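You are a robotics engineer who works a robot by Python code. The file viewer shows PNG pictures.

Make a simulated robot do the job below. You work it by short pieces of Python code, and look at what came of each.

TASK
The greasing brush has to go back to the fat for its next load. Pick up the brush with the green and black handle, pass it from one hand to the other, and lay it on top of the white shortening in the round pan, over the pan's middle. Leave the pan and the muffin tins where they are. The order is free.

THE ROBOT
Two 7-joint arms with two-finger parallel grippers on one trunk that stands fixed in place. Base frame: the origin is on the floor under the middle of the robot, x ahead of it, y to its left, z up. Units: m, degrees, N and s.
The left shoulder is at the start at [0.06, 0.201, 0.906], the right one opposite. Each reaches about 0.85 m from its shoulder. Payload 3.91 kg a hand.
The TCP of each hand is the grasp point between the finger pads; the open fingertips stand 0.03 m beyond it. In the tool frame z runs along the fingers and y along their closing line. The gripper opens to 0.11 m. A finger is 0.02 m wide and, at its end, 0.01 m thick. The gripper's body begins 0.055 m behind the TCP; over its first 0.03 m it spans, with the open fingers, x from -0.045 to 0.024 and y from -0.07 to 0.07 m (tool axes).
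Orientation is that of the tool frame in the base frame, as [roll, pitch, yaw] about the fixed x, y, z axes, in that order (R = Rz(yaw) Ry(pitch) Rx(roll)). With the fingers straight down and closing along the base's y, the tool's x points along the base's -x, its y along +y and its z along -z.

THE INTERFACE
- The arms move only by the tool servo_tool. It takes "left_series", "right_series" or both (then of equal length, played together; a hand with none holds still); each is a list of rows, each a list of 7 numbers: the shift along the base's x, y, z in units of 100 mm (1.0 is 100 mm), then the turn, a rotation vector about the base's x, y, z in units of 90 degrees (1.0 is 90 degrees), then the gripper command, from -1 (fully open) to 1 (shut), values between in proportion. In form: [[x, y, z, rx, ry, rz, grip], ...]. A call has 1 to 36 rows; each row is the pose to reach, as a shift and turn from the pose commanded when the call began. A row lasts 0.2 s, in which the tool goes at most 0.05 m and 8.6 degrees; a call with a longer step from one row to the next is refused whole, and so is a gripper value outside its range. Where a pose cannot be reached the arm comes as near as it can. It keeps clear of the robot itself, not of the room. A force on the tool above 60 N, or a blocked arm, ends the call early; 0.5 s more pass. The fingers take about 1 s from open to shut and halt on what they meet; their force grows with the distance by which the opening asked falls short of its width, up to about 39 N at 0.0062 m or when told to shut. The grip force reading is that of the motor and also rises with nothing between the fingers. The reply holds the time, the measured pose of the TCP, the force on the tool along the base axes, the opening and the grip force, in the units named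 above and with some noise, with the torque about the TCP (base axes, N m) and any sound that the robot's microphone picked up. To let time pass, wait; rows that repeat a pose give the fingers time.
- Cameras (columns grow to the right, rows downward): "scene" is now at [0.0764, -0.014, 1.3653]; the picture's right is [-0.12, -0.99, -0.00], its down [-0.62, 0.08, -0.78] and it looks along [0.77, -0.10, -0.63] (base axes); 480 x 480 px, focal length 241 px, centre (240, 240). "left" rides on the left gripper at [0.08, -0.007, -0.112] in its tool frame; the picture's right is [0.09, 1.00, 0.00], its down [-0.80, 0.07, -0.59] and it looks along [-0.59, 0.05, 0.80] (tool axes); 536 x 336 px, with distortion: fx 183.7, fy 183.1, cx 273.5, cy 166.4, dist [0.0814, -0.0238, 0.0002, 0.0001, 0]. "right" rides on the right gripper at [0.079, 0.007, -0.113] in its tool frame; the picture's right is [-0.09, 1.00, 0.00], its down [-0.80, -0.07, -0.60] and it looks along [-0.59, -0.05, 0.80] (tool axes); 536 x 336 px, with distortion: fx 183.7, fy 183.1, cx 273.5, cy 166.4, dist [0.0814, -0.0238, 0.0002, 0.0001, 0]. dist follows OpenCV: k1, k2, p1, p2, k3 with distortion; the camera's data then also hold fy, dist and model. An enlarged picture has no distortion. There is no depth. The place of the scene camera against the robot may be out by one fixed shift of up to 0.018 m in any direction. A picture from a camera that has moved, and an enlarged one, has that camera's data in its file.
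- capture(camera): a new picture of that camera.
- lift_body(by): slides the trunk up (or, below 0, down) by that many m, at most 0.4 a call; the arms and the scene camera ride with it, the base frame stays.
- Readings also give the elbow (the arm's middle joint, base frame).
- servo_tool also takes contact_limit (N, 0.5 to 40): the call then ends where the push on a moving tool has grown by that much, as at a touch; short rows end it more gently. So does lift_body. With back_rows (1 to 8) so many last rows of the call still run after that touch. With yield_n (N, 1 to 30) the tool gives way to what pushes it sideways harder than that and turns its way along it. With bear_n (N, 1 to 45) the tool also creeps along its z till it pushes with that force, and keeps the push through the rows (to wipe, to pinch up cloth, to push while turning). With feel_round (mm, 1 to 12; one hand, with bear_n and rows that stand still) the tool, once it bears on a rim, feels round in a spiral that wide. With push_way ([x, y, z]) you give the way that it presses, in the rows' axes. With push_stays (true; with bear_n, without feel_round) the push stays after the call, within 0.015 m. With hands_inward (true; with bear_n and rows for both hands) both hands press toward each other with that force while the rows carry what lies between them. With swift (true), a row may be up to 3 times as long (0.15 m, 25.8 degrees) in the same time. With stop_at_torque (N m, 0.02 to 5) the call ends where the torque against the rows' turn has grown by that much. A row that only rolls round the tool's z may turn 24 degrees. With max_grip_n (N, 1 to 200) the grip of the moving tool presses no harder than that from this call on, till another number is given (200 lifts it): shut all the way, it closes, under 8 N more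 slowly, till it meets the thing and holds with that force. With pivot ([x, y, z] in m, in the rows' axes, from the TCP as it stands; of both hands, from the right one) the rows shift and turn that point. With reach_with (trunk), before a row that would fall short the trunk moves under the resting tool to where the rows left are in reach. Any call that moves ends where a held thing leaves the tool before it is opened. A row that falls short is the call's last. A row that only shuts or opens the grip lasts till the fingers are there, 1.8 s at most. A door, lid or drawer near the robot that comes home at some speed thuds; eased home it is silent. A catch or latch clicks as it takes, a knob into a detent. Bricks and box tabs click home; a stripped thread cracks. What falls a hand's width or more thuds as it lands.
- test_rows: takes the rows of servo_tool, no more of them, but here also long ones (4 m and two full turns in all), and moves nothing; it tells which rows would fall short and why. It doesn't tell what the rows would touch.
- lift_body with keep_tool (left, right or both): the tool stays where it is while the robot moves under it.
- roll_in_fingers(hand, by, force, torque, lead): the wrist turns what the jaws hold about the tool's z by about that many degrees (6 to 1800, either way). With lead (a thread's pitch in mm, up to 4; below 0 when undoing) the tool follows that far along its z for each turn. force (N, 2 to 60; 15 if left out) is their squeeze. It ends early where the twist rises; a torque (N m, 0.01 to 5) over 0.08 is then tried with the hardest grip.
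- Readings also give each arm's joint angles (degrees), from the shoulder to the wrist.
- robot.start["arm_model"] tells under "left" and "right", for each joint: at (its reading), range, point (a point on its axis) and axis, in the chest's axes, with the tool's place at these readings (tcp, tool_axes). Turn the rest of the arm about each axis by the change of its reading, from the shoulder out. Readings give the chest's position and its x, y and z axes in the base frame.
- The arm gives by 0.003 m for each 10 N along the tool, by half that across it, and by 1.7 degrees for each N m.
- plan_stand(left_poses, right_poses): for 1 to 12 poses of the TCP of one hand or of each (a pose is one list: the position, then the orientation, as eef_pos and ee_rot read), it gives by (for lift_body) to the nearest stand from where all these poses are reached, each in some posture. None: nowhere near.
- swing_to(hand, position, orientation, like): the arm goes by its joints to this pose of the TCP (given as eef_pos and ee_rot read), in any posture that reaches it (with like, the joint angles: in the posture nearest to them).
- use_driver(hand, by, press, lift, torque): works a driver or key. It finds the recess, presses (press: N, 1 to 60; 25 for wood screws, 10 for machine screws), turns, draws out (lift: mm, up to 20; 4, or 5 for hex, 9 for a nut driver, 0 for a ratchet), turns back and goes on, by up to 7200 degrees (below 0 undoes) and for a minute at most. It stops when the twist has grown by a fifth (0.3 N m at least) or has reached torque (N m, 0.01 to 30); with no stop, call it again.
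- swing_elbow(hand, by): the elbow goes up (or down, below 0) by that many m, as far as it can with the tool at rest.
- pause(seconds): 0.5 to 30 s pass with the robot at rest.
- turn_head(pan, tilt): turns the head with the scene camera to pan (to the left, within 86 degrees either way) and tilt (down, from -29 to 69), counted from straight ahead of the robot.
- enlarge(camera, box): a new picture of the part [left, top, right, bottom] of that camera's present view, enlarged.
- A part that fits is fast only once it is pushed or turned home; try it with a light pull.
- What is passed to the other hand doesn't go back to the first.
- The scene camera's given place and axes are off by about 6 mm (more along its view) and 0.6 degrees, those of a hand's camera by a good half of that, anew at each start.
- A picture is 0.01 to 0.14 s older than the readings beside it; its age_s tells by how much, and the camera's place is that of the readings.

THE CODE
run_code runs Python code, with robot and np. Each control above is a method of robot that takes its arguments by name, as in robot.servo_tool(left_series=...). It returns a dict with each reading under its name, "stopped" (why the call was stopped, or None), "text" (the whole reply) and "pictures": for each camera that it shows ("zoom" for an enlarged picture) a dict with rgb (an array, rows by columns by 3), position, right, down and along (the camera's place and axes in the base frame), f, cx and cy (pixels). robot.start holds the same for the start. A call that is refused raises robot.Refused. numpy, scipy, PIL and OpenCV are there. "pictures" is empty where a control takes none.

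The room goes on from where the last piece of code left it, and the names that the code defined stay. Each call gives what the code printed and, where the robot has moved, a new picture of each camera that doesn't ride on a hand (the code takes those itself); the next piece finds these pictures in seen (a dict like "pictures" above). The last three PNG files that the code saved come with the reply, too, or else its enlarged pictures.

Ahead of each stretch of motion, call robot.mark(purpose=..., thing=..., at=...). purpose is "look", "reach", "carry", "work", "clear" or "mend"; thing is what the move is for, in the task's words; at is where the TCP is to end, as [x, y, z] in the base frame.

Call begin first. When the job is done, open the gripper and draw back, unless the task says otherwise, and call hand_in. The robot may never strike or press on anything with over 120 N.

Request:
begin()

```text
The code runs in /workdir/runs/start0.
t: 0.0
left_eef_pos: [0.5051, 0.1041, 1.0902]
left_ee_rot: [-180.0, 0.0, -180.0]
left_wrist_force: [-0.1, 0.6, 0.8]
left_wrist_torque: [0.04, -0.04, 0.0]
left_width: 0.1097
left_grip_force: 0.1
left_joint angles: [-27.6, 33.7, -1.2, 46.7, -18.1, 107.9, 22.2]
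left_elbow: [0.2259, 0.217, 1.2028]
right_eef_pos: [0.465, -0.4036, 1.111]
right_ee_rot: [180.0, -0.1, -180.0]
right_wrist_force: [-0.3, 0.5, -0.5]
right_wrist_torque: [-0.04, -0.01, -0.01]
right_width: 0.1099
right_grip_force: 0.0
right_joint angles: [1.7, 22.6, -10.4, 40.3, -17.0, 112.5, -18.4]
right_elbow: [0.1882, -0.3136, 1.1976]
trunk travel left (down, up): [-0.35, 0.24]
chest position: [0.0026, -0.0012, 0.9056]
chest axes: [[1.0, 0.0, -0.002], [0.0, 1.0, 0.0007], [0.002, -0.0007, 1.0]]
head pan, tilt: [-7.2, 38.8]
at 0 s; pictures: scene
```

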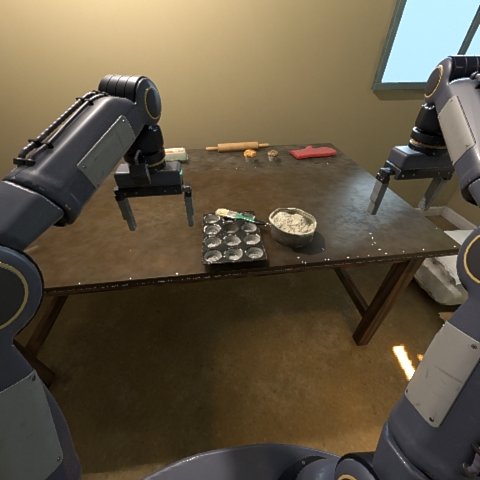

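```python
from PIL import Image
import json
def save(p,name,scale=1):
    im=Image.fromarray(np.asarray(p['rgb']).astype(np.uint8))
    if scale!=1: im=im.resize((int(im.width*scale),int(im.height*scale)),Image.LANCZOS)
    im.save(name)
def cam(p): return {k:(np.round(v,4).tolist() if not isinstance(v,(str,dict)) else v) for k,v in p.items() if k!='rgb'}
s0=robot.start['pictures']['scene']
print(cam(s0))
print(robot.start.keys())
print(robot.start['arm_model'])
z=robot.enlarge(camera='scene',box=[190,170,330,310])
z0=z['pictures']['zoom'];print(cam(z0),z0['rgb'].shape)
save(z0,'z0.png')
l0=robot.capture(camera='left')['pictures']['left']; r0=robot.capture(camera='right')['pictures']['right']
save(l0,'l0.png',2);save(r0,'r0.png',2)
print(cam(l0));print(cam(r0))
```

```text
{'position': [0.0764, -0.014, 1.3653], 'right': [-0.125, -0.9922, -0.0004], 'down': [-0.6226, 0.0788, -0.7786], 'along': [0.7725, -0.0971, -0.6276], 'f': 241.2, 'cx': 240.0, 'cy': 240.0, 'age_s': 0.053}
dict_keys(['stopped', 'text', 't', 'left_eef_pos', 'left_ee_rot', 'left_wrist_force', 'left_wrist_torque', 'left_width', 'left_grip_force', 'left_joint angles', 'left_elbow', 'right_eef_pos', 'right_ee_rot', 'right_wrist_force', 'right_wrist_torque', 'right_width', 'right_grip_force', 'right_joint angles', 'right_elbow', 'trunk travel left (down, up)', 'chest position', 'chest axes', 'head pan, tilt', 'pictures', 'arm_model'])
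{'left': {'at': [-27.61, 33.72, -1.21, 46.71, -18.13, 107.88, 22.19], 'range': [[-129.0, 129.0], [-84.0, 118.0], [-147.0, 147.0], [2.0, 152.0], [-164.0, 164.0], [-115.0, 115.0], [-172.0, 172.0]], 'point': [[0.0585, 0.1467, -0.1509], [0.0582, 0.202, 0.0002], [0.1079, 0.2065, 0.0885], [0.2239, 0.2169, 0.2944], [0.3117, 0.1811, 0.3254], [0.4985, 0.1049, 0.3912], [0.4987, 0.1048, 0.3212]], 'axis': [[-0.0019, 0.3435, 0.9392], [0.464, 0.8322, -0.3035], [-0.4902, -0.0441, -0.8705], [0.4484, 0.8437, -0.2952], [-0.8802, 0.3592, -0.3103], [0.3777, 0.926, 0.0006], [-0.0033, 0.0007, 1.0]], 'slides': [False, False, False, False, False, False, False], 'tcp': [0.4992, 0.1047, 0.1862], 'tool_axes': [[-1.0, -0.0001, -0.0033], [-0.0001, 1.0, -0.0007], [0.0033, -0.0007, -1.0]]}, 'right': {'at': [1.66, 22.6, -10.4, 40.27, -16.97, 112.49, -18.37], 'range': [[-129.0, 129.0], [-84.0, 118.0], [-147.0, 147.0], [2.0, 152.0], [-164.0, 164.0], [-115.0, 115.0], [-172.0, 172.0]], 'point': [[0.0585, -0.1457, -0.1507], [0.0582, -0.2008, 0.0005], [0.0969, -0.2339, 0.0881], [0.1874, -0.3112, 0.2927], [0.2748, -0.3402, 0.3311], [0.4606, -0.402, 0.4129], [0.4608, -0.402, 0.3429]], 'axis': [[0.0019, 0.3423, -0.9396], [0.0283, 0.9392, 0.3422], [0.3824, -0.3265, 0.8644], [0.1946, 0.943, 0.27], [0.8757, -0.2911, 0.3854], [0.3152, 0.949, 0.0007], [0.0031, -0.0003, -1.0]], 'slides': [False, False, False, False, False, False, False], 'tcp': [0.4613, -0.402, 0.2079], 'tool_axes': [[-1.0, 0.0, -0.0031], [0.0, 1.0, -0.0003], [0.0031, -0.0003, -1.0]]}}
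{'position': [0.0764, -0.014, 1.3653], 'right': [-0.125, -0.9922, -0.0004], 'down': [-0.6226, 0.0788, -0.7786], 'along': [0.7725, -0.0971, -0.6276], 'f': 827.1, 'cx': 171.4, 'cy': 240.0, 'age_s': 0.053} (480, 480, 3)
{'position': [0.4233, 0.0965, 1.202], 'right': [-0.0902, 0.9959, 0.0007], 'down': [0.8, 0.0721, 0.5957], 'along': [0.5932, 0.0543, -0.8033], 'f': 183.7, 'cx': 273.5, 'cy': 166.4, 'fy': 183.1, 'dist': [0.0814, -0.0238, 0.0002, 0.0001, 0.0], 'model': 'radial', 'age_s': 0.048}
{'position': [0.3875, -0.3959, 1.2241], 'right': [0.0884, 0.9961, 0.0008], 'down': [0.8012, -0.0716, 0.5941], 'along': [0.5918, -0.0519, -0.8044], 'f': 183.7, 'cx': 273.5, 'cy': 166.4, 'fy': 183.1, 'dist': [0.0814, -0.0238, 0.0002, 0.0001, 0.0], 'model': 'radial', 'age_s': 0.033}
at 0 s; pictures: z0.png, l0.png, r0.png
```

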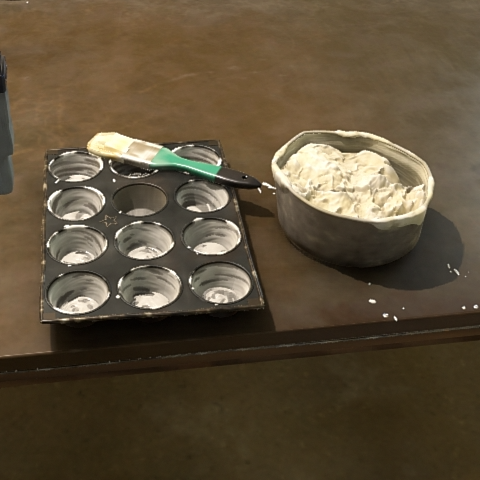

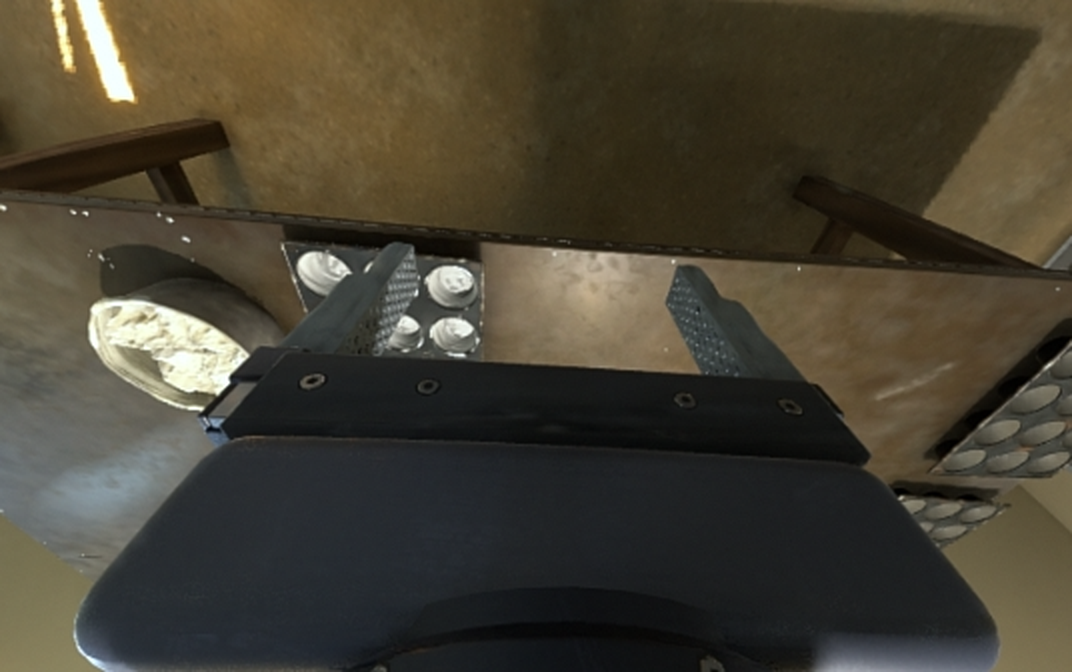

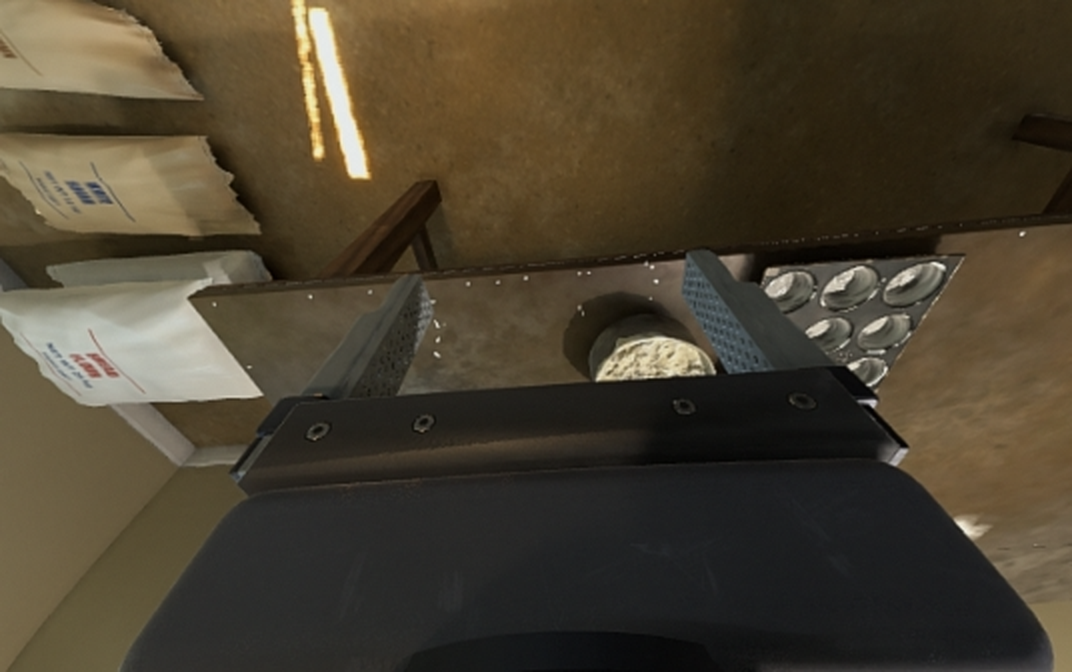

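```python
def enl(c,box,name,scale=2):
    p=robot.enlarge(camera=c,box=box)['pictures']['zoom']; save(p,name,scale); return p
zb=enl('scene',[205,185,285,265],'zb.png')
zl=enl('left',[30,100,260,220],'zl.png')
zr=enl('right',[280,100,500,220],'zr.png')
for p in (zb,zl,zr): print(cam(p),p['rgb'].shape)
```

```text
{'position': [0.0764, -0.014, 1.3653], 'right': [-0.125, -0.9922, -0.0004], 'down': [-0.6226, 0.0788, -0.7786], 'along': [0.7725, -0.0971, -0.6276], 'f': 1447.4, 'cx': 210.0, 'cy': 330.0, 'age_s': 0.053} (480, 480, 3)
{'position': [0.4233, 0.0965, 1.202], 'right': [-0.0902, 0.9959, 0.0007], 'down': [0.8, 0.0721, 0.5957], 'along': [0.5932, 0.0543, -0.8033], 'f': 459.0, 'cx': 569.2, 'cy': 181.4, 'age_s': 0.048} (332, 536, 3)
{'position': [0.3875, -0.3959, 1.2241], 'right': [0.0884, 0.9961, 0.0008], 'down': [0.8012, -0.0716, 0.5941], 'along': [0.5918, -0.0519, -0.8044], 'f': 478.3, 'cx': -16.9, 'cy': 182.2, 'age_s': 0.033} (332, 536, 3)
at 0 s; pictures: zb.png, zl.png, zr.png
```

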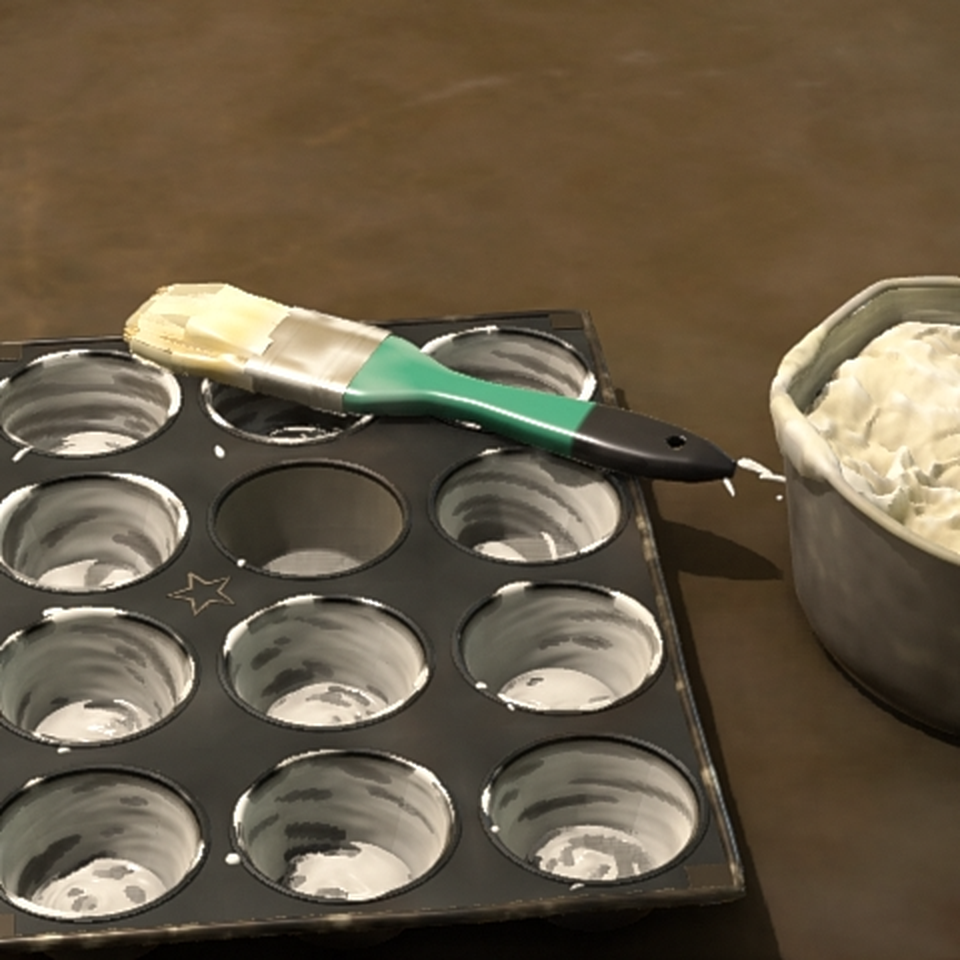

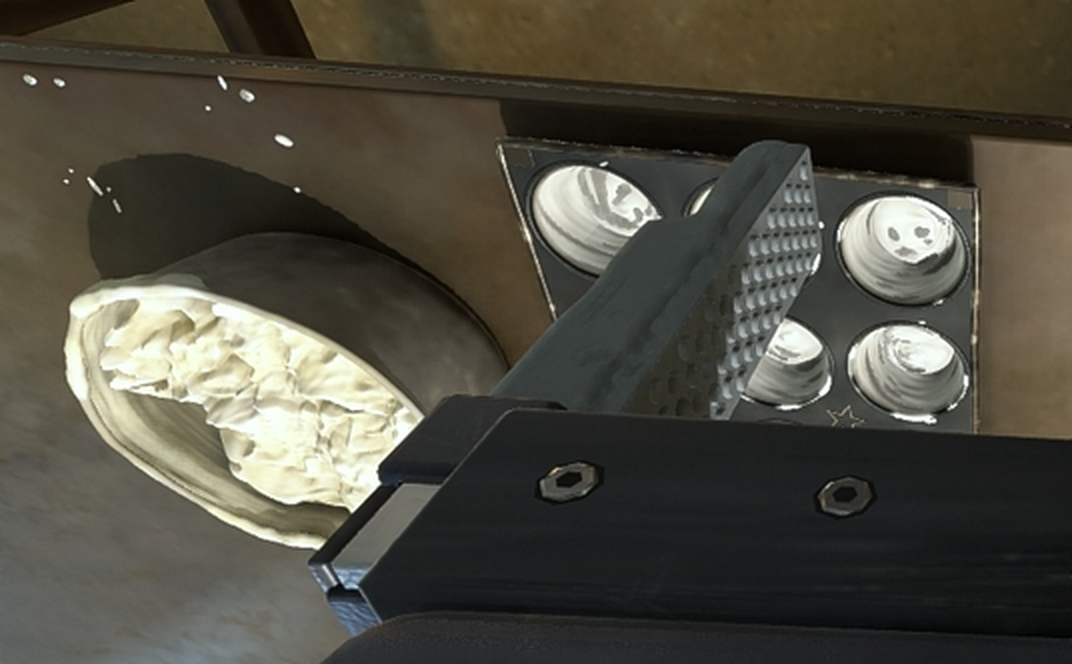

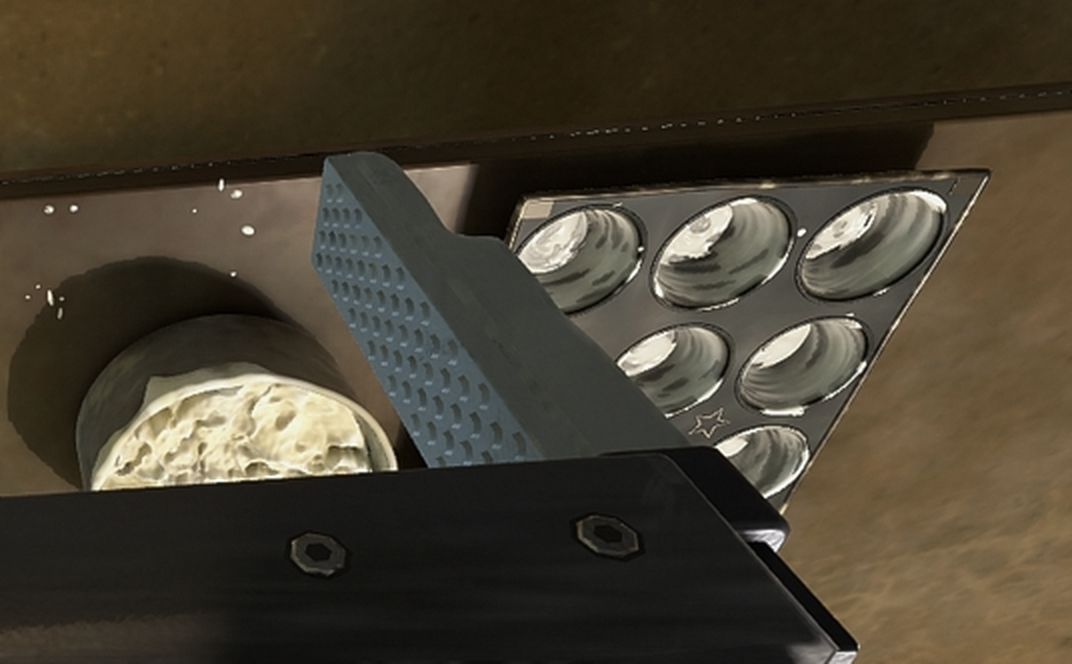

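```python
import cv2
def ray(p,u,v,s=2):
    u=(u+0.5)/s-0.5 if False else u/s; v=v/s
    if 'dist' in p:
        K=np.array([[p['f'],0,p['cx']],[0,p['fy'],p['cy']],[0,0,1]])
        x,y=cv2.undistortPoints(np.array([[[u,v]]],float),K,np.array(p['dist'],float))[0,0]
    else: x=(u-p['cx'])/p['f']; y=(v-p['cy'])/p['f']
    d=np.array(p['along'])+x*np.array(p['right'])+y*np.array(p['down'])
    return np.array(p['position'],float),d/np.linalg.norm(d)
def tri(*rs):
    A=np.zeros((3,3));b=np.zeros(3)
    for o,d in rs:
        M=np.eye(3)-np.outer(d,d);A+=M;b+=M@o
    X=np.linalg.solve(A,b)
    return X,[round(float(np.linalg.norm(np.cross(X-o,d))),4) for o,d in rs]
def onz(r,z):
    o,d=r; return o+d*(z-o[2])/d[2]
def proj(p,X,s=2):
    v=np.array(X)-np.array(p['position']); x=v@p['right']/(v@p['along']); y=v@p['down']/(v@p['along'])
    if 'dist' in p:
        k1,k2,p1,p2,k3=p['dist']; r2=x*x+y*y; c=1+k1*r2+k2*r2*r2
        x,y=x*c+2*p1*x*y+p2*(r2+2*x*x),y*c+p1*(r2+2*y*y)+2*p2*x*y
        return np.array([x*p['f']+p['cx'],y*p['fy']+p['cy']])*s
    return np.array([x*p['f']+p['cx'],y*p['f']+p['cy']])*s
np.set_printoptions(precision=4,suppress=True)
pts={'star':[(zb,201,593),(zl,844,416),(zr,709,423)],
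'nearR corner':[(zb,744,893),(zl,497,139),(zr,521,198)],
'nearL corner':[(z0,80,644),(zl,980,188),(zr,990,171)],
'drop on tin':[(zb,233,859),(zl,821,226),(zr,802,233)],
'drop table':[(z0,744,602),(zl,284,141),(zr,248,230)],
'drop table2':[(z0,772,631),(zl,247,96),(zr,236,193)],
'drop table3':[(z0,952,615),(zl,30,80),(zr,49,209)],
}
for k,v in pts.items():
    rs=[ray(*a) for a in v]
    X,e=tri(*rs); X2,e2=tri(*rs[1:])
    print(k,X,e,'hands only',X2,e2,'scene px',proj(v[0][0],X2),v[0][1:], onz(rs[0],X2[2])-X2)
zp=enl('scene',[255,190,335,270],'zp.png')
zw=enl('scene',[130,130,370,300],'zw.png')
```

```text
star [ 0.7476 -0.032   0.8391] [0.0101, 0.0077, 0.0035] hands only [ 0.7482 -0.0298  0.8312] [0.0019, 0.0019] scene px [189.6905 647.7077] (201, 593) [ 0.026  -0.0051  0.    ]
nearR corner [ 0.6058 -0.1638  0.8374] [0.009, 0.0068, 0.0035] hands only [ 0.6052 -0.1623  0.8299] [0.001, 0.001] scene px [729.8478 949.5932] (744, 893) [ 0.0206 -0.0082  0.    ]
nearL corner [0.6101 0.0393 0.8384] [0.0091, 0.0071, 0.0042] hands only [0.6101 0.043  0.8295] [0.0012, 0.0012] scene px [ 68.7984 678.9841] (80, 644) [ 0.0218 -0.0051  0.    ]
drop on tin [ 0.6344 -0.0318  0.8389] [0.0089, 0.0068, 0.0036] hands only [ 0.6344 -0.0287  0.8312] [0.001, 0.001] scene px [212.8623 913.7885] (233, 859) [ 0.0206 -0.0069  0.    ]
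drop table [ 0.6267 -0.277   0.8119] [0.0087, 0.0058, 0.0042] hands only [ 0.6264 -0.2769  0.8043] [0.0001, 0.0001] scene px [739.3272 631.8013] (744, 602) [ 0.0201 -0.0089  0.    ]
drop table2 [ 0.6065 -0.2843  0.8112] [0.0086, 0.0058, 0.0042] hands only [ 0.6061 -0.2842  0.8036] [0.0, 0.0] scene px [767.1243 661.1892] (772, 631) [ 0.0196 -0.009   0.    ]
drop table3 [ 0.6067 -0.3736  0.8118] [0.0079, 0.0052, 0.0041] hands only [ 0.6064 -0.3745  0.8044] [0.0003, 0.0003] scene px [948.5314 642.6295] (952, 615) [ 0.0182 -0.0096  0.    ]
at 0 s; pictures: zp.png, zw.png
```

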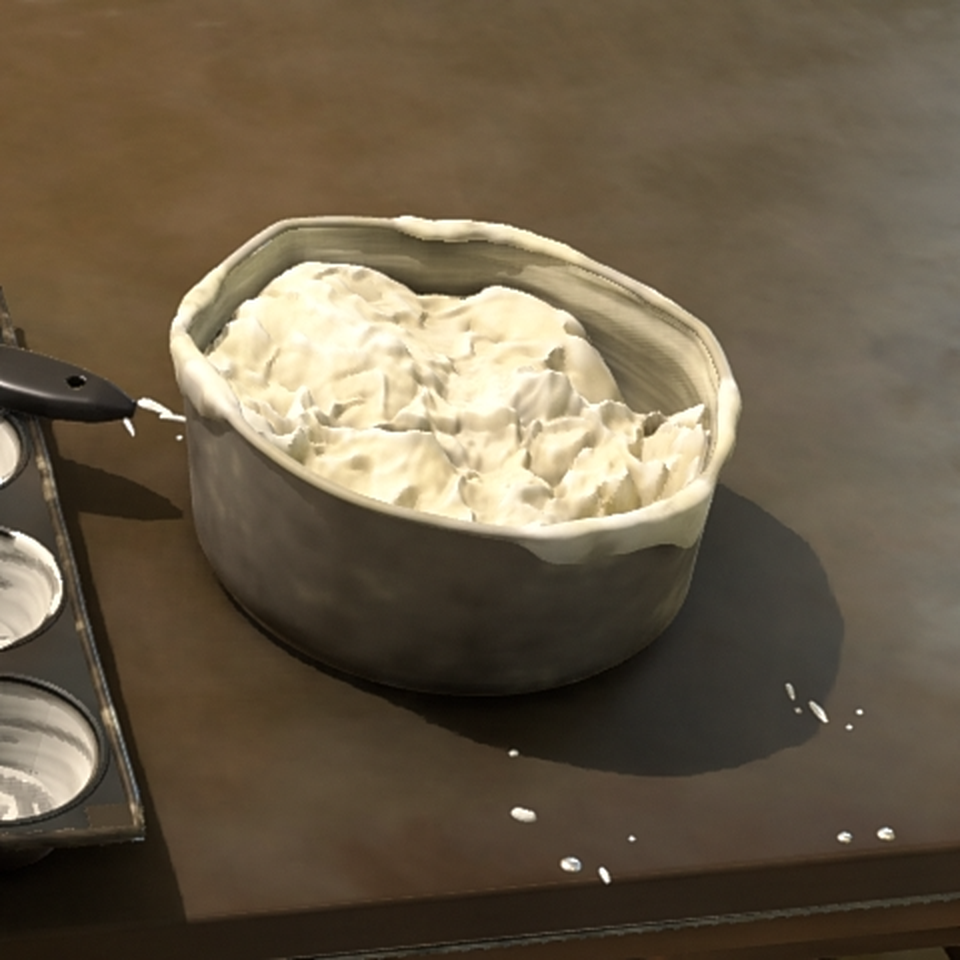

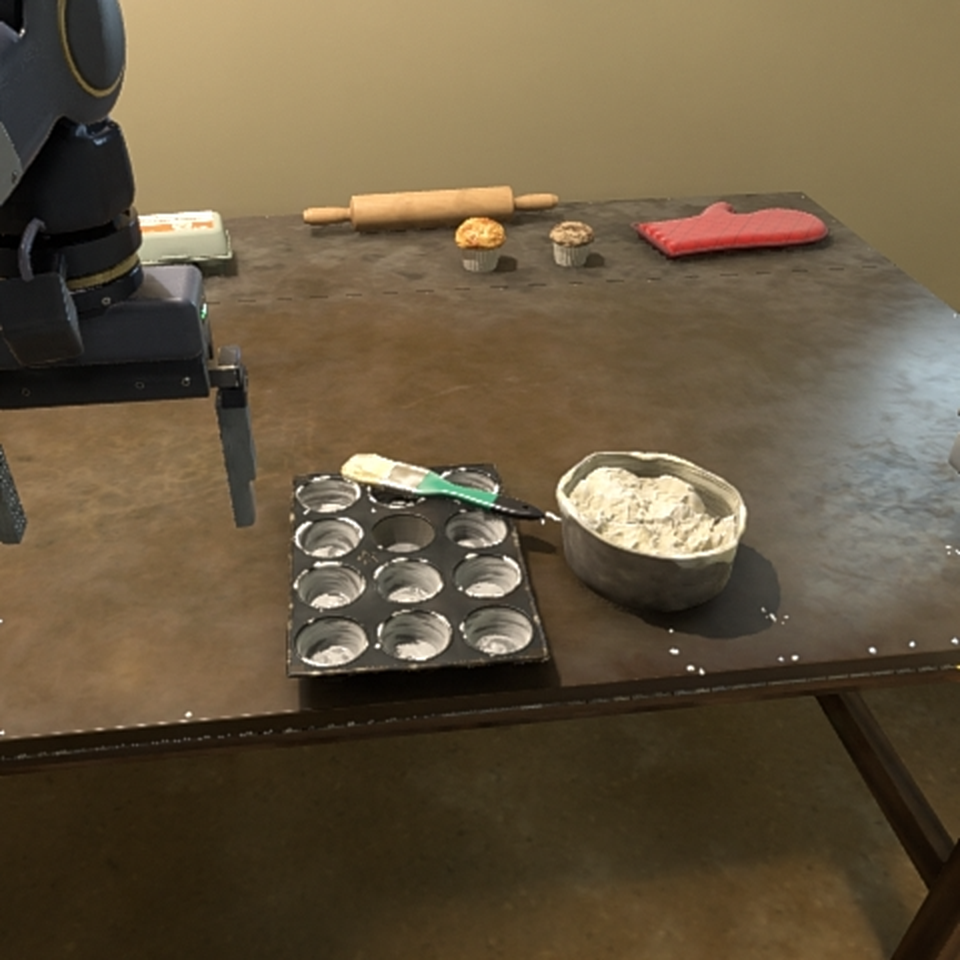

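```python
from scipy.optimize import least_squares
from scipy.spatial.transform import Rotation as Rot
def adj(p,c):
    q=dict(p); R=Rot.from_rotvec(c[3:6]).as_matrix()
    q['position']=np.array(p['position'])+c[:3]
    for k in('right','down','along'): q[k]=R@np.array(p[k])
    return q
Xs={k:tri(*[ray(*a) for a in v[1:]])[0] for k,v in pts.items()}
def res(c):
    r=[]
    for k,v in pts.items():
        o,d=ray(adj(v[0][0],c),*v[0][1:]); r+=list(np.cross(Xs[k]-o,d)/0.0015)
    return r+list(c[:3]/0.011)+list(c[3:]/np.radians(0.5))
cs=least_squares(res,np.zeros(6)).x; print(cs[:3],np.degrees(cs[3:]),np.abs(res(cs)).max())
ZB=adj(zb,cs);ZP=adj(zp,cs)
for n,(u,v,z) in {'tip':(736,467,.839),'hole':(677,441,.846),'green/black far':(592,403,.845),'g/b near top':(573,435,.845),'g/b near bot':(570,456,.833),'neck far':(465,378,.845),'neck near bot':(445,418,.833),'ferr far':(390,333,.848),'ferr near top':(347,388,.848),'ferr near bot':(343,411,.832),'ferr2 far':(291,308,.848),'ferr2 near':(247,363,.848),'br far':(165,286,.848),'br near':(125,330,.845),'tin farR':(588,311,.831)}.items():
    print(n,onz(ray(ZB,u,v),z))
# pan rim
rim_s=[(178,330),(225,268),(285,222),(400,222),(500,232),(580,262),(680,312),(722,360),(730,430),(705,485),(620,522),(520,534),(420,520),(330,490),(250,435),(190,380)]
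base_s=[(200,545),(235,600),(300,655),(400,688),(500,695),(600,673),(670,625)]
def fitc(P):
    P=np.array(P)[:,:2]; A=np.c_[2*P,np.ones(len(P))]; x=np.linalg.lstsq(A,(P**2).sum(1),rcond=None)[0]; r=np.sqrt(x[2]+x[0]**2+x[1]**2); return x[:2],r,np.std(np.linalg.norm(P-x[:2],axis=1))
print('base',fitc([onz(ray(ZP,*a),0.806) for a in base_s]))
rim_l=[(75,305),(120,290),(190,288),(270,320),(350,360),(415,412),(70,360),(90,410),(150,470),(230,520),(310,542)]
rim_r=[(95,485),(125,430),(180,390),(250,375),(320,388),(370,420),(392,465)]
for z in (0.86,0.87,0.88,0.89,0.90):
    print(z,fitc([onz(ray(ZP,*a),z) for a in rim_s]),fitc([onz(ray(zl,*a),z) for a in rim_l]),fitc([onz(ray(zr,*a),z) for a in rim_r]))
```

```text
[-0.0087  0.0068 -0.0045] [-0.2046  0.4087  0.0705] 0.8174336640641572
tip [ 0.7835 -0.1975  0.839 ]
hole [ 0.7897 -0.1797  0.846 ]
green/black far [ 0.8148 -0.1573  0.845 ]
g/b near top [ 0.7981 -0.1485  0.845 ]
g/b near bot [ 0.8038 -0.1489  0.833 ]
neck far [ 0.8336 -0.1194  0.845 ]
neck near bot [ 0.8293 -0.1125  0.833 ]
ferr far [ 0.858  -0.0981  0.848 ]
ferr near top [ 0.8279 -0.0809  0.848 ]
ferr near bot [ 0.8386 -0.0805  0.832 ]
ferr2 far [ 0.8768 -0.0675  0.848 ]
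ferr2 near [ 0.8459 -0.0506  0.848 ]
br far [ 0.8953 -0.0271  0.848 ]
br near [ 0.8746 -0.0128  0.845 ]
tin farR [ 0.8899 -0.1694  0.831 ]
base (array([ 0.7486, -0.2887]), np.float64(0.0747565178800596), np.float64(0.0006701877098605014))
0.86 (array([ 0.7654, -0.2907]), np.float64(0.08235373564580323), np.float64(0.003620461097475236)) (array([ 0.7552, -0.304 ]), np.float64(0.08001678970277974), np.float64(0.002794915890352314)) (array([ 0.7508, -0.2847]), np.float64(0.07646781024028967), np.float64(0.0014169700531356298))
0.87 (array([ 0.7515, -0.2851]), np.float64(0.08070942109765596), np.float64(0.0035481732187662026)) (array([ 0.7455, -0.2923]), np.float64(0.07767711748924729), np.float64(0.002713193203499858)) (array([ 0.7408, -0.2877]), np.float64(0.07436762319715916), np.float64(0.001378052995922315))
0.88 (array([ 0.7375, -0.2794]), np.float64(0.07906510654950298), np.float64(0.0034758853400571593)) (array([ 0.7358, -0.2806]), np.float64(0.07533744527571004), np.float64(0.002631470516647486)) (array([ 0.7309, -0.2908]), np.float64(0.07226743615402478), np.float64(0.0013391359387091395))
0.89 (array([ 0.7236, -0.2738]), np.float64(0.07742079200134895), np.float64(0.0034035974613481528)) (array([ 0.726 , -0.2689]), np.float64(0.07299777306218094), np.float64(0.0025497478297950397)) (array([ 0.7209, -0.2939]), np.float64(0.07016724911089835), np.float64(0.0013002188814958456))
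0.9 (array([ 0.7097, -0.2681]), np.float64(0.07577647745319498), np.float64(0.0033313095826390943)) (array([ 0.7163, -0.2572]), np.float64(0.07065810084865128), np.float64(0.002468025142942692)) (array([ 0.7109, -0.2969]), np.float64(0.0680670620677755), np.float64(0.0012613018242825264))
at 0 s; pictures: none, as the robot has not moved
```

```python
cup=[(432,510),(450,470),(490,450),(600,470),(627,510),(605,545),(540,564),(470,550)]
print('cup',fitc([onz(ray(ZB,*a),0.832) for a in cup]))
cup2=[(420,348),(450,330),(500,325),(560,337),(595,370),(590,398)]
print('cup far',fitc([onz(ray(ZB,*a),0.832) for a in cup2]))
def unit(v): v=np.array(v,float); return v/np.linalg.norm(v)
R0=np.diag([-1.,1,-1])
def Rtool(yaw,tilt,roll=0):
    # heading yaw, fingers lean forward along the heading by tilt, then rolled about the heading (roll>0: fingers point to the right of heading)
    return Rot.from_euler('z',yaw,degrees=True).as_matrix()@Rot.from_euler('x',-roll,degrees=True).as_matrix()@Rot.from_euler('y',-tilt,degrees=True).as_matrix()@R0
def eul(R): return Rot.from_matrix(R).as_euler('xyz',degrees=True)
def Reul(e): return Rot.from_euler('xyz',e,degrees=True).as_matrix()
G=np.array([0.808,-0.150,0.838])
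for t in (15,20,25):
  for roll in (14,17,20,23,26):
    R=Rtool(60,t,roll); P=G-0.022*R[:,2]; W=P-0.205*R[:,2]
    r=robot.plan_stand(right_poses=[list(P)+list(eul(R))])
    print(t,roll,'wrist',W,round(np.hypot(W[0]-0.061,W[1]+0.202),3),'cam',P+R@[0.079,0.007,-0.113],r.get('by'),r['text'][:80])
for t in (45,50,55,60):
    R=Rtool(-35.4,t); GL=np.array([0.748,-0.288,0.885])-0.03*np.array([0.815,-0.579,0]); P=GL-0.022*R[:,2]; W=P-0.205*R[:,2]
    r=robot.plan_stand(left_poses=[list(P)+list(eul(R))])
    print(t,'wrist',W,round(np.hypot(W[0]-0.061,W[1]-0.201),3),r.get('by'),r['text'][:80])
zg=enl('scene',[100,130,210,240],'zg.png')
zg2=enl('scene',[355,115,465,225],'zg2.png')
```

```text
cup (array([ 0.7812, -0.1322]), np.float64(0.03029283268449652), np.float64(0.000512200938386129))
cup far (array([ 0.8525, -0.1337]), np.float64(0.03152308758244537), np.float64(0.000372642537866975))
15 14 wrist [ 0.7327 -0.1744  1.0508] 0.672 cam [ 0.7235 -0.2296  0.943 ] None by: None
15 17 wrist [ 0.7231 -0.1688  1.0477] 0.663 cam [ 0.7187 -0.2269  0.9411] None by: None
15 20 wrist [ 0.7137 -0.1634  1.044 ] 0.654 cam [ 0.7141 -0.2243  0.9389] None by: None
15 23 wrist [ 0.7044 -0.158   1.0398] 0.645 cam [ 0.7096 -0.2216  0.9365] None by: None
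15 26 wrist [ 0.6954 -0.1528  1.0351] 0.636 cam [ 0.7052 -0.2191  0.9338] None by: None
20 14 wrist [ 0.7245 -0.1914  1.045 ] 0.664 cam [ 0.721  -0.2388  0.9332] None by: None
20 17 wrist [ 0.7152 -0.1861  1.042 ] 0.654 cam [ 0.7167 -0.2363  0.9314] None by: None
20 20 wrist [ 0.706  -0.1808  1.0384] 0.645 cam [ 0.7125 -0.2339  0.9294] None by: None
20 23 wrist [ 0.697  -0.1756  1.0344] 0.637 cam [ 0.7084 -0.2315  0.9272] None by: None
20 26 wrist [ 0.6882 -0.1705  1.0297] 0.628 cam [ 0.7044 -0.2292  0.9247] None by: None
25 14 wrist [ 0.7169 -0.2082  1.0376] 0.656 cam [ 0.7192 -0.2473  0.9226] None by: None
25 17 wrist [ 0.7079 -0.203   1.0347] 0.647 cam [ 0.7154 -0.2451  0.921 ] None by: None
25 20 wrist [ 0.6991 -0.1979  1.0313] 0.638 cam [ 0.7116 -0.2429  0.9192] None by: None
25 23 wrist [ 0.6904 -0.1929  1.0274] 0.629 cam [ 0.708  -0.2408  0.9172] None by: None
25 26 wrist [ 0.6819 -0.188   1.0229] 0.621 cam [ 0.7045 -0.2388  0.9149] None by: None
45 wrist [ 0.5927 -0.1776  1.0455] 0.653 None by: None
50 wrist [ 0.5818 -0.1699  1.0309] 0.639 None by: None
55 wrist [ 0.572  -0.1629  1.0152] 0.627 None by: None
60 wrist [ 0.5633 -0.1568  0.9985] 0.617 None by: None
at 0 s; pictures: scene, zg.png, zg2.png
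```

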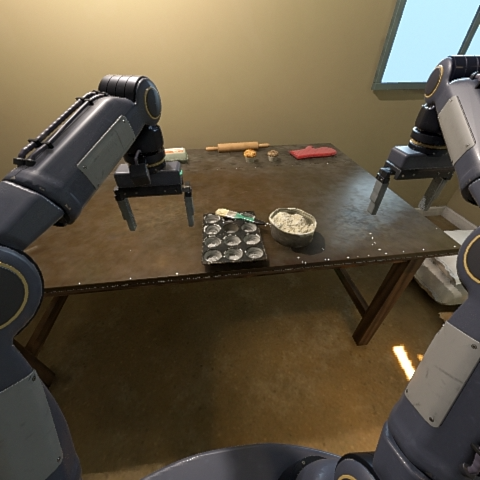

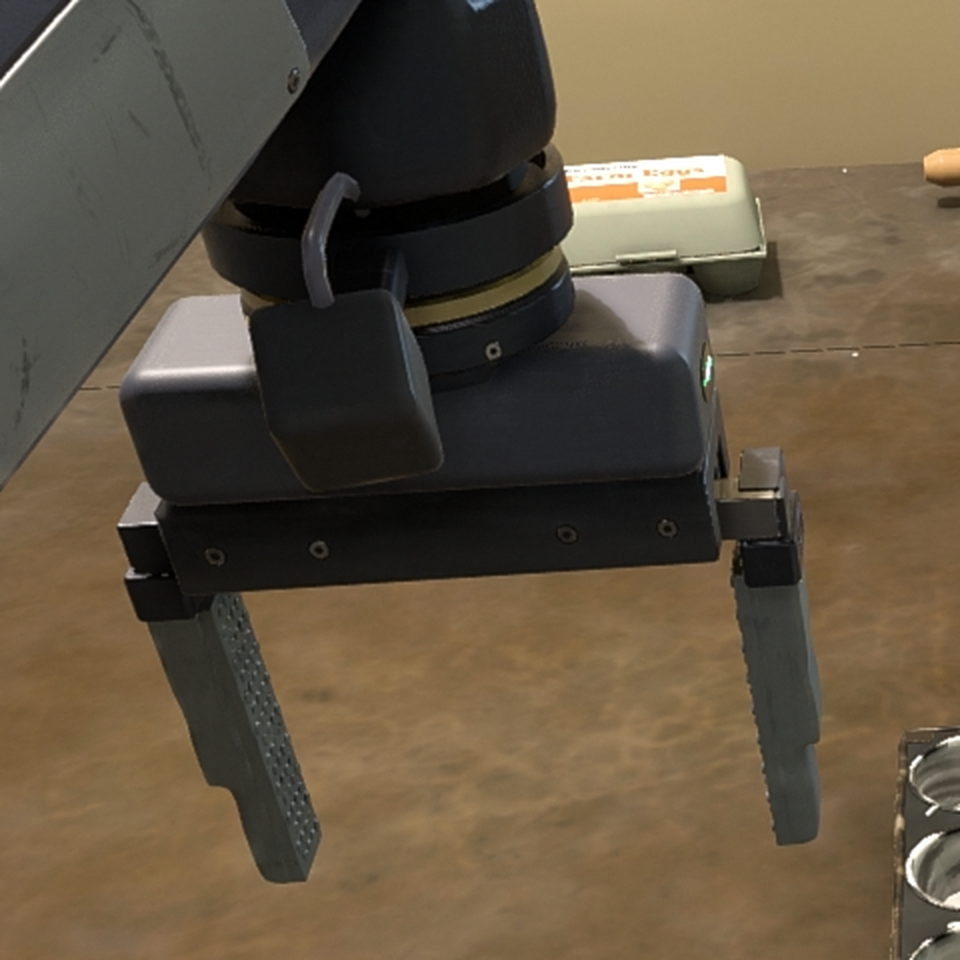

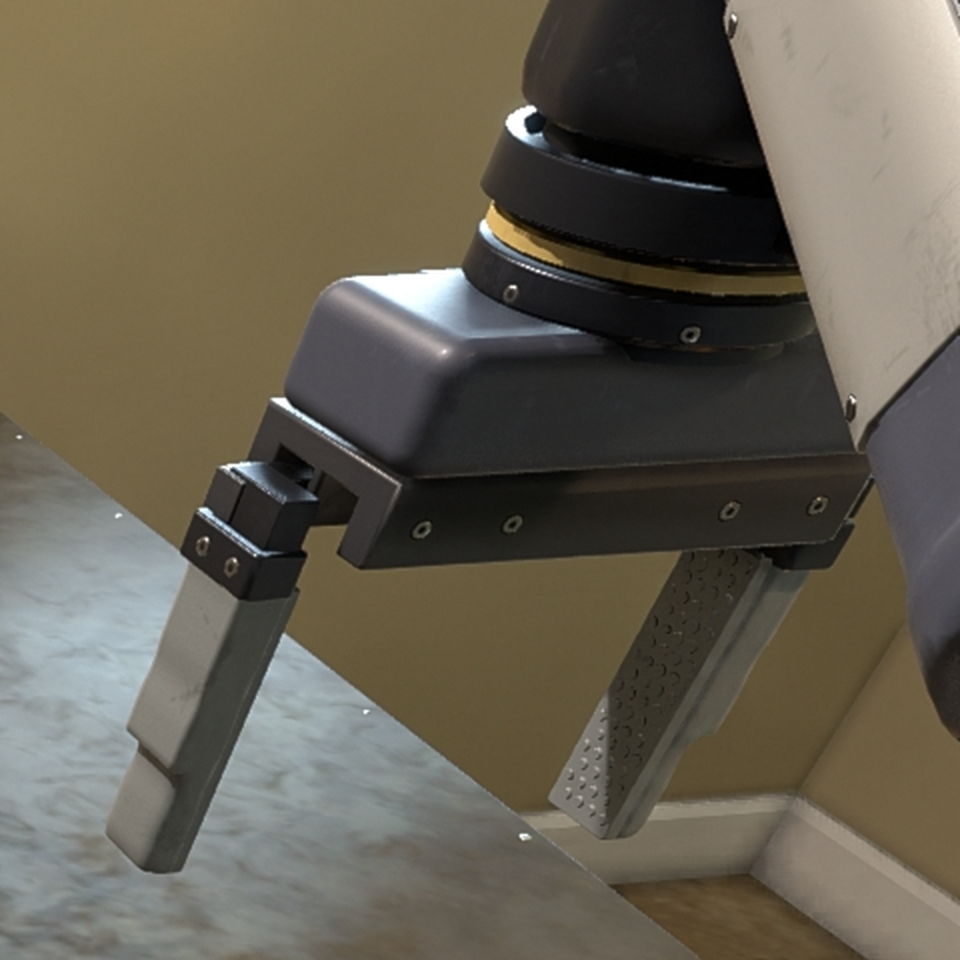

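```python
for x in (0.6,0.7,0.74,0.76,0.78,0.80):
    R=Rtool(60,20,20); P=np.array([x,-0.15,0.838])-0.022*R[:,2]; W=P-0.205*R[:,2]
    r=robot.plan_stand(right_poses=[[float(a) for a in list(P)+list(eul(R))]])
    print(x,round(np.hypot(W[0]-0.061,W[1]+0.202),3),r['text'])
def row(P0,Ra,P,R,g): return [float(a) for a in list((np.array(P)-P0)*10)+list(Rot.from_matrix(R@Ra.T).as_rotvec()/(np.pi/2))+[g]]
PR0=np.array(robot.start['right_eef_pos']);PL0=np.array(robot.start['left_eef_pos'])
for t,roll in((20,20),(20,23),(20,26),(25,26),(25,35)):
    R=Rtool(60,t,roll); P=G-0.022*R[:,2]
    for dz in (0,0.12):
        r=robot.test_rows(right_series=[row(PR0,R0,P-[0,0,dz],R,-1)])
        print(t,roll,dz,r['text'])
```

```text
0.6 0.438 by: 0.0
0.7 0.537 by: 0.1
0.74 0.577 by: 0.1
0.76 0.597 by: 0.1
0.78 0.617 by: None
0.8 0.637 by: None
20 20 0 right hand would fall short: row 1 (row 1: joint 4 at its end (1 is at the shoulder); short by 0.018 m and 2.0 degrees; the last pose is in reach with the trunk moved by 0.05 m; with reach_with the robot looks for a place from which the rows are in reach)
20 20 0.12 every row is in reach
20 23 0 every row is in reach
20 23 0.12 every row is in reach
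20 26 0 every row is in reach
20 26 0.12 every row is in reach
25 26 0 every row is in reach
25 26 0.12 every row is in reach
25 35 0 every row is in reach
25 35 0.12 every row is in reach
at 0 s; pictures: scene
```

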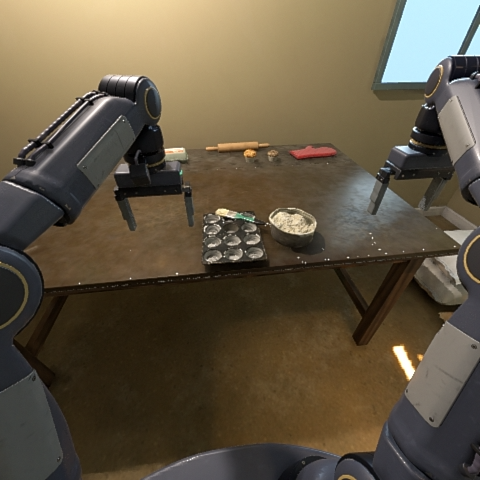

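```python
Rg=Rtool(60,20,21); Pg=G-0.022*Rg[:,2]
robot.mark(purpose='reach',thing='brush with the green and black handle',at=[float(a) for a in Pg])
r=robot.lift_body(by=0.13,keep_tool='both'); print(r['text']); last=r
s1=robot.capture(camera='scene')['pictures']['scene']; S1=adj(s1,cs)
print(cam(s1))
def boxat(p,X,h):
    u,v=proj(p,X,1); return [int(u-h),int(v-h),int(u-h)+2*h,int(v-h)+2*h]
zb1=enl('scene',boxat(S1,[0.82,-0.11,0.84],40),'zb1.png')
zp1=enl('scene',boxat(S1,[0.748,-0.288,0.85],40),'zp1.png')
```

```text
t: 2.6
left_eef_pos: [0.5049, 0.1039, 1.09]
left_ee_rot: [179.9, -0.1, -180.0]
left_wrist_force: [0.8, 0.8, 0.1]
left_wrist_torque: [-0.04, -0.05, 0.04]
left_width: 0.1097
left_grip_force: 0.1
left_joint angles: [-23.7, 31.1, -2.1, 73.2, -17.6, 83.7, 25.0]
left_elbow: [0.2195, 0.2363, 1.3285]
right_eef_pos: [0.4652, -0.4036, 1.1108]
right_ee_rot: [180.0, -0.1, -180.0]
right_wrist_force: [0.8, -0.3, -0.3]
right_wrist_torque: [-0.01, -0.01, 0.01]
right_width: 0.1099
right_grip_force: 0.2
right_joint angles: [4.8, 17.9, -11.4, 70.0, -15.8, 87.0, -15.5]
right_elbow: [0.1626, -0.3212, 1.3343]
trunk travel left (down, up): [-0.48, 0.11]
chest position: [0.0013, -0.0005, 1.0349]
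chest axes: [[1.0, 0.0, -0.002], [0.0, 1.0, 0.0006], [0.002, -0.0006, 1.0]]
head pan, tilt: [-7.2, 38.8]
{'position': [0.0765, -0.0141, 1.4938], 'right': [-0.125, -0.9922, -0.0004], 'down': [-0.6226, 0.0788, -0.7786], 'along': [0.7725, -0.0971, -0.6275], 'f': 241.2, 'cx': 240.0, 'cy': 240.0, 'age_s': 0.028}
at 3 s; pictures: scene, zb1.png, zp1.png
```

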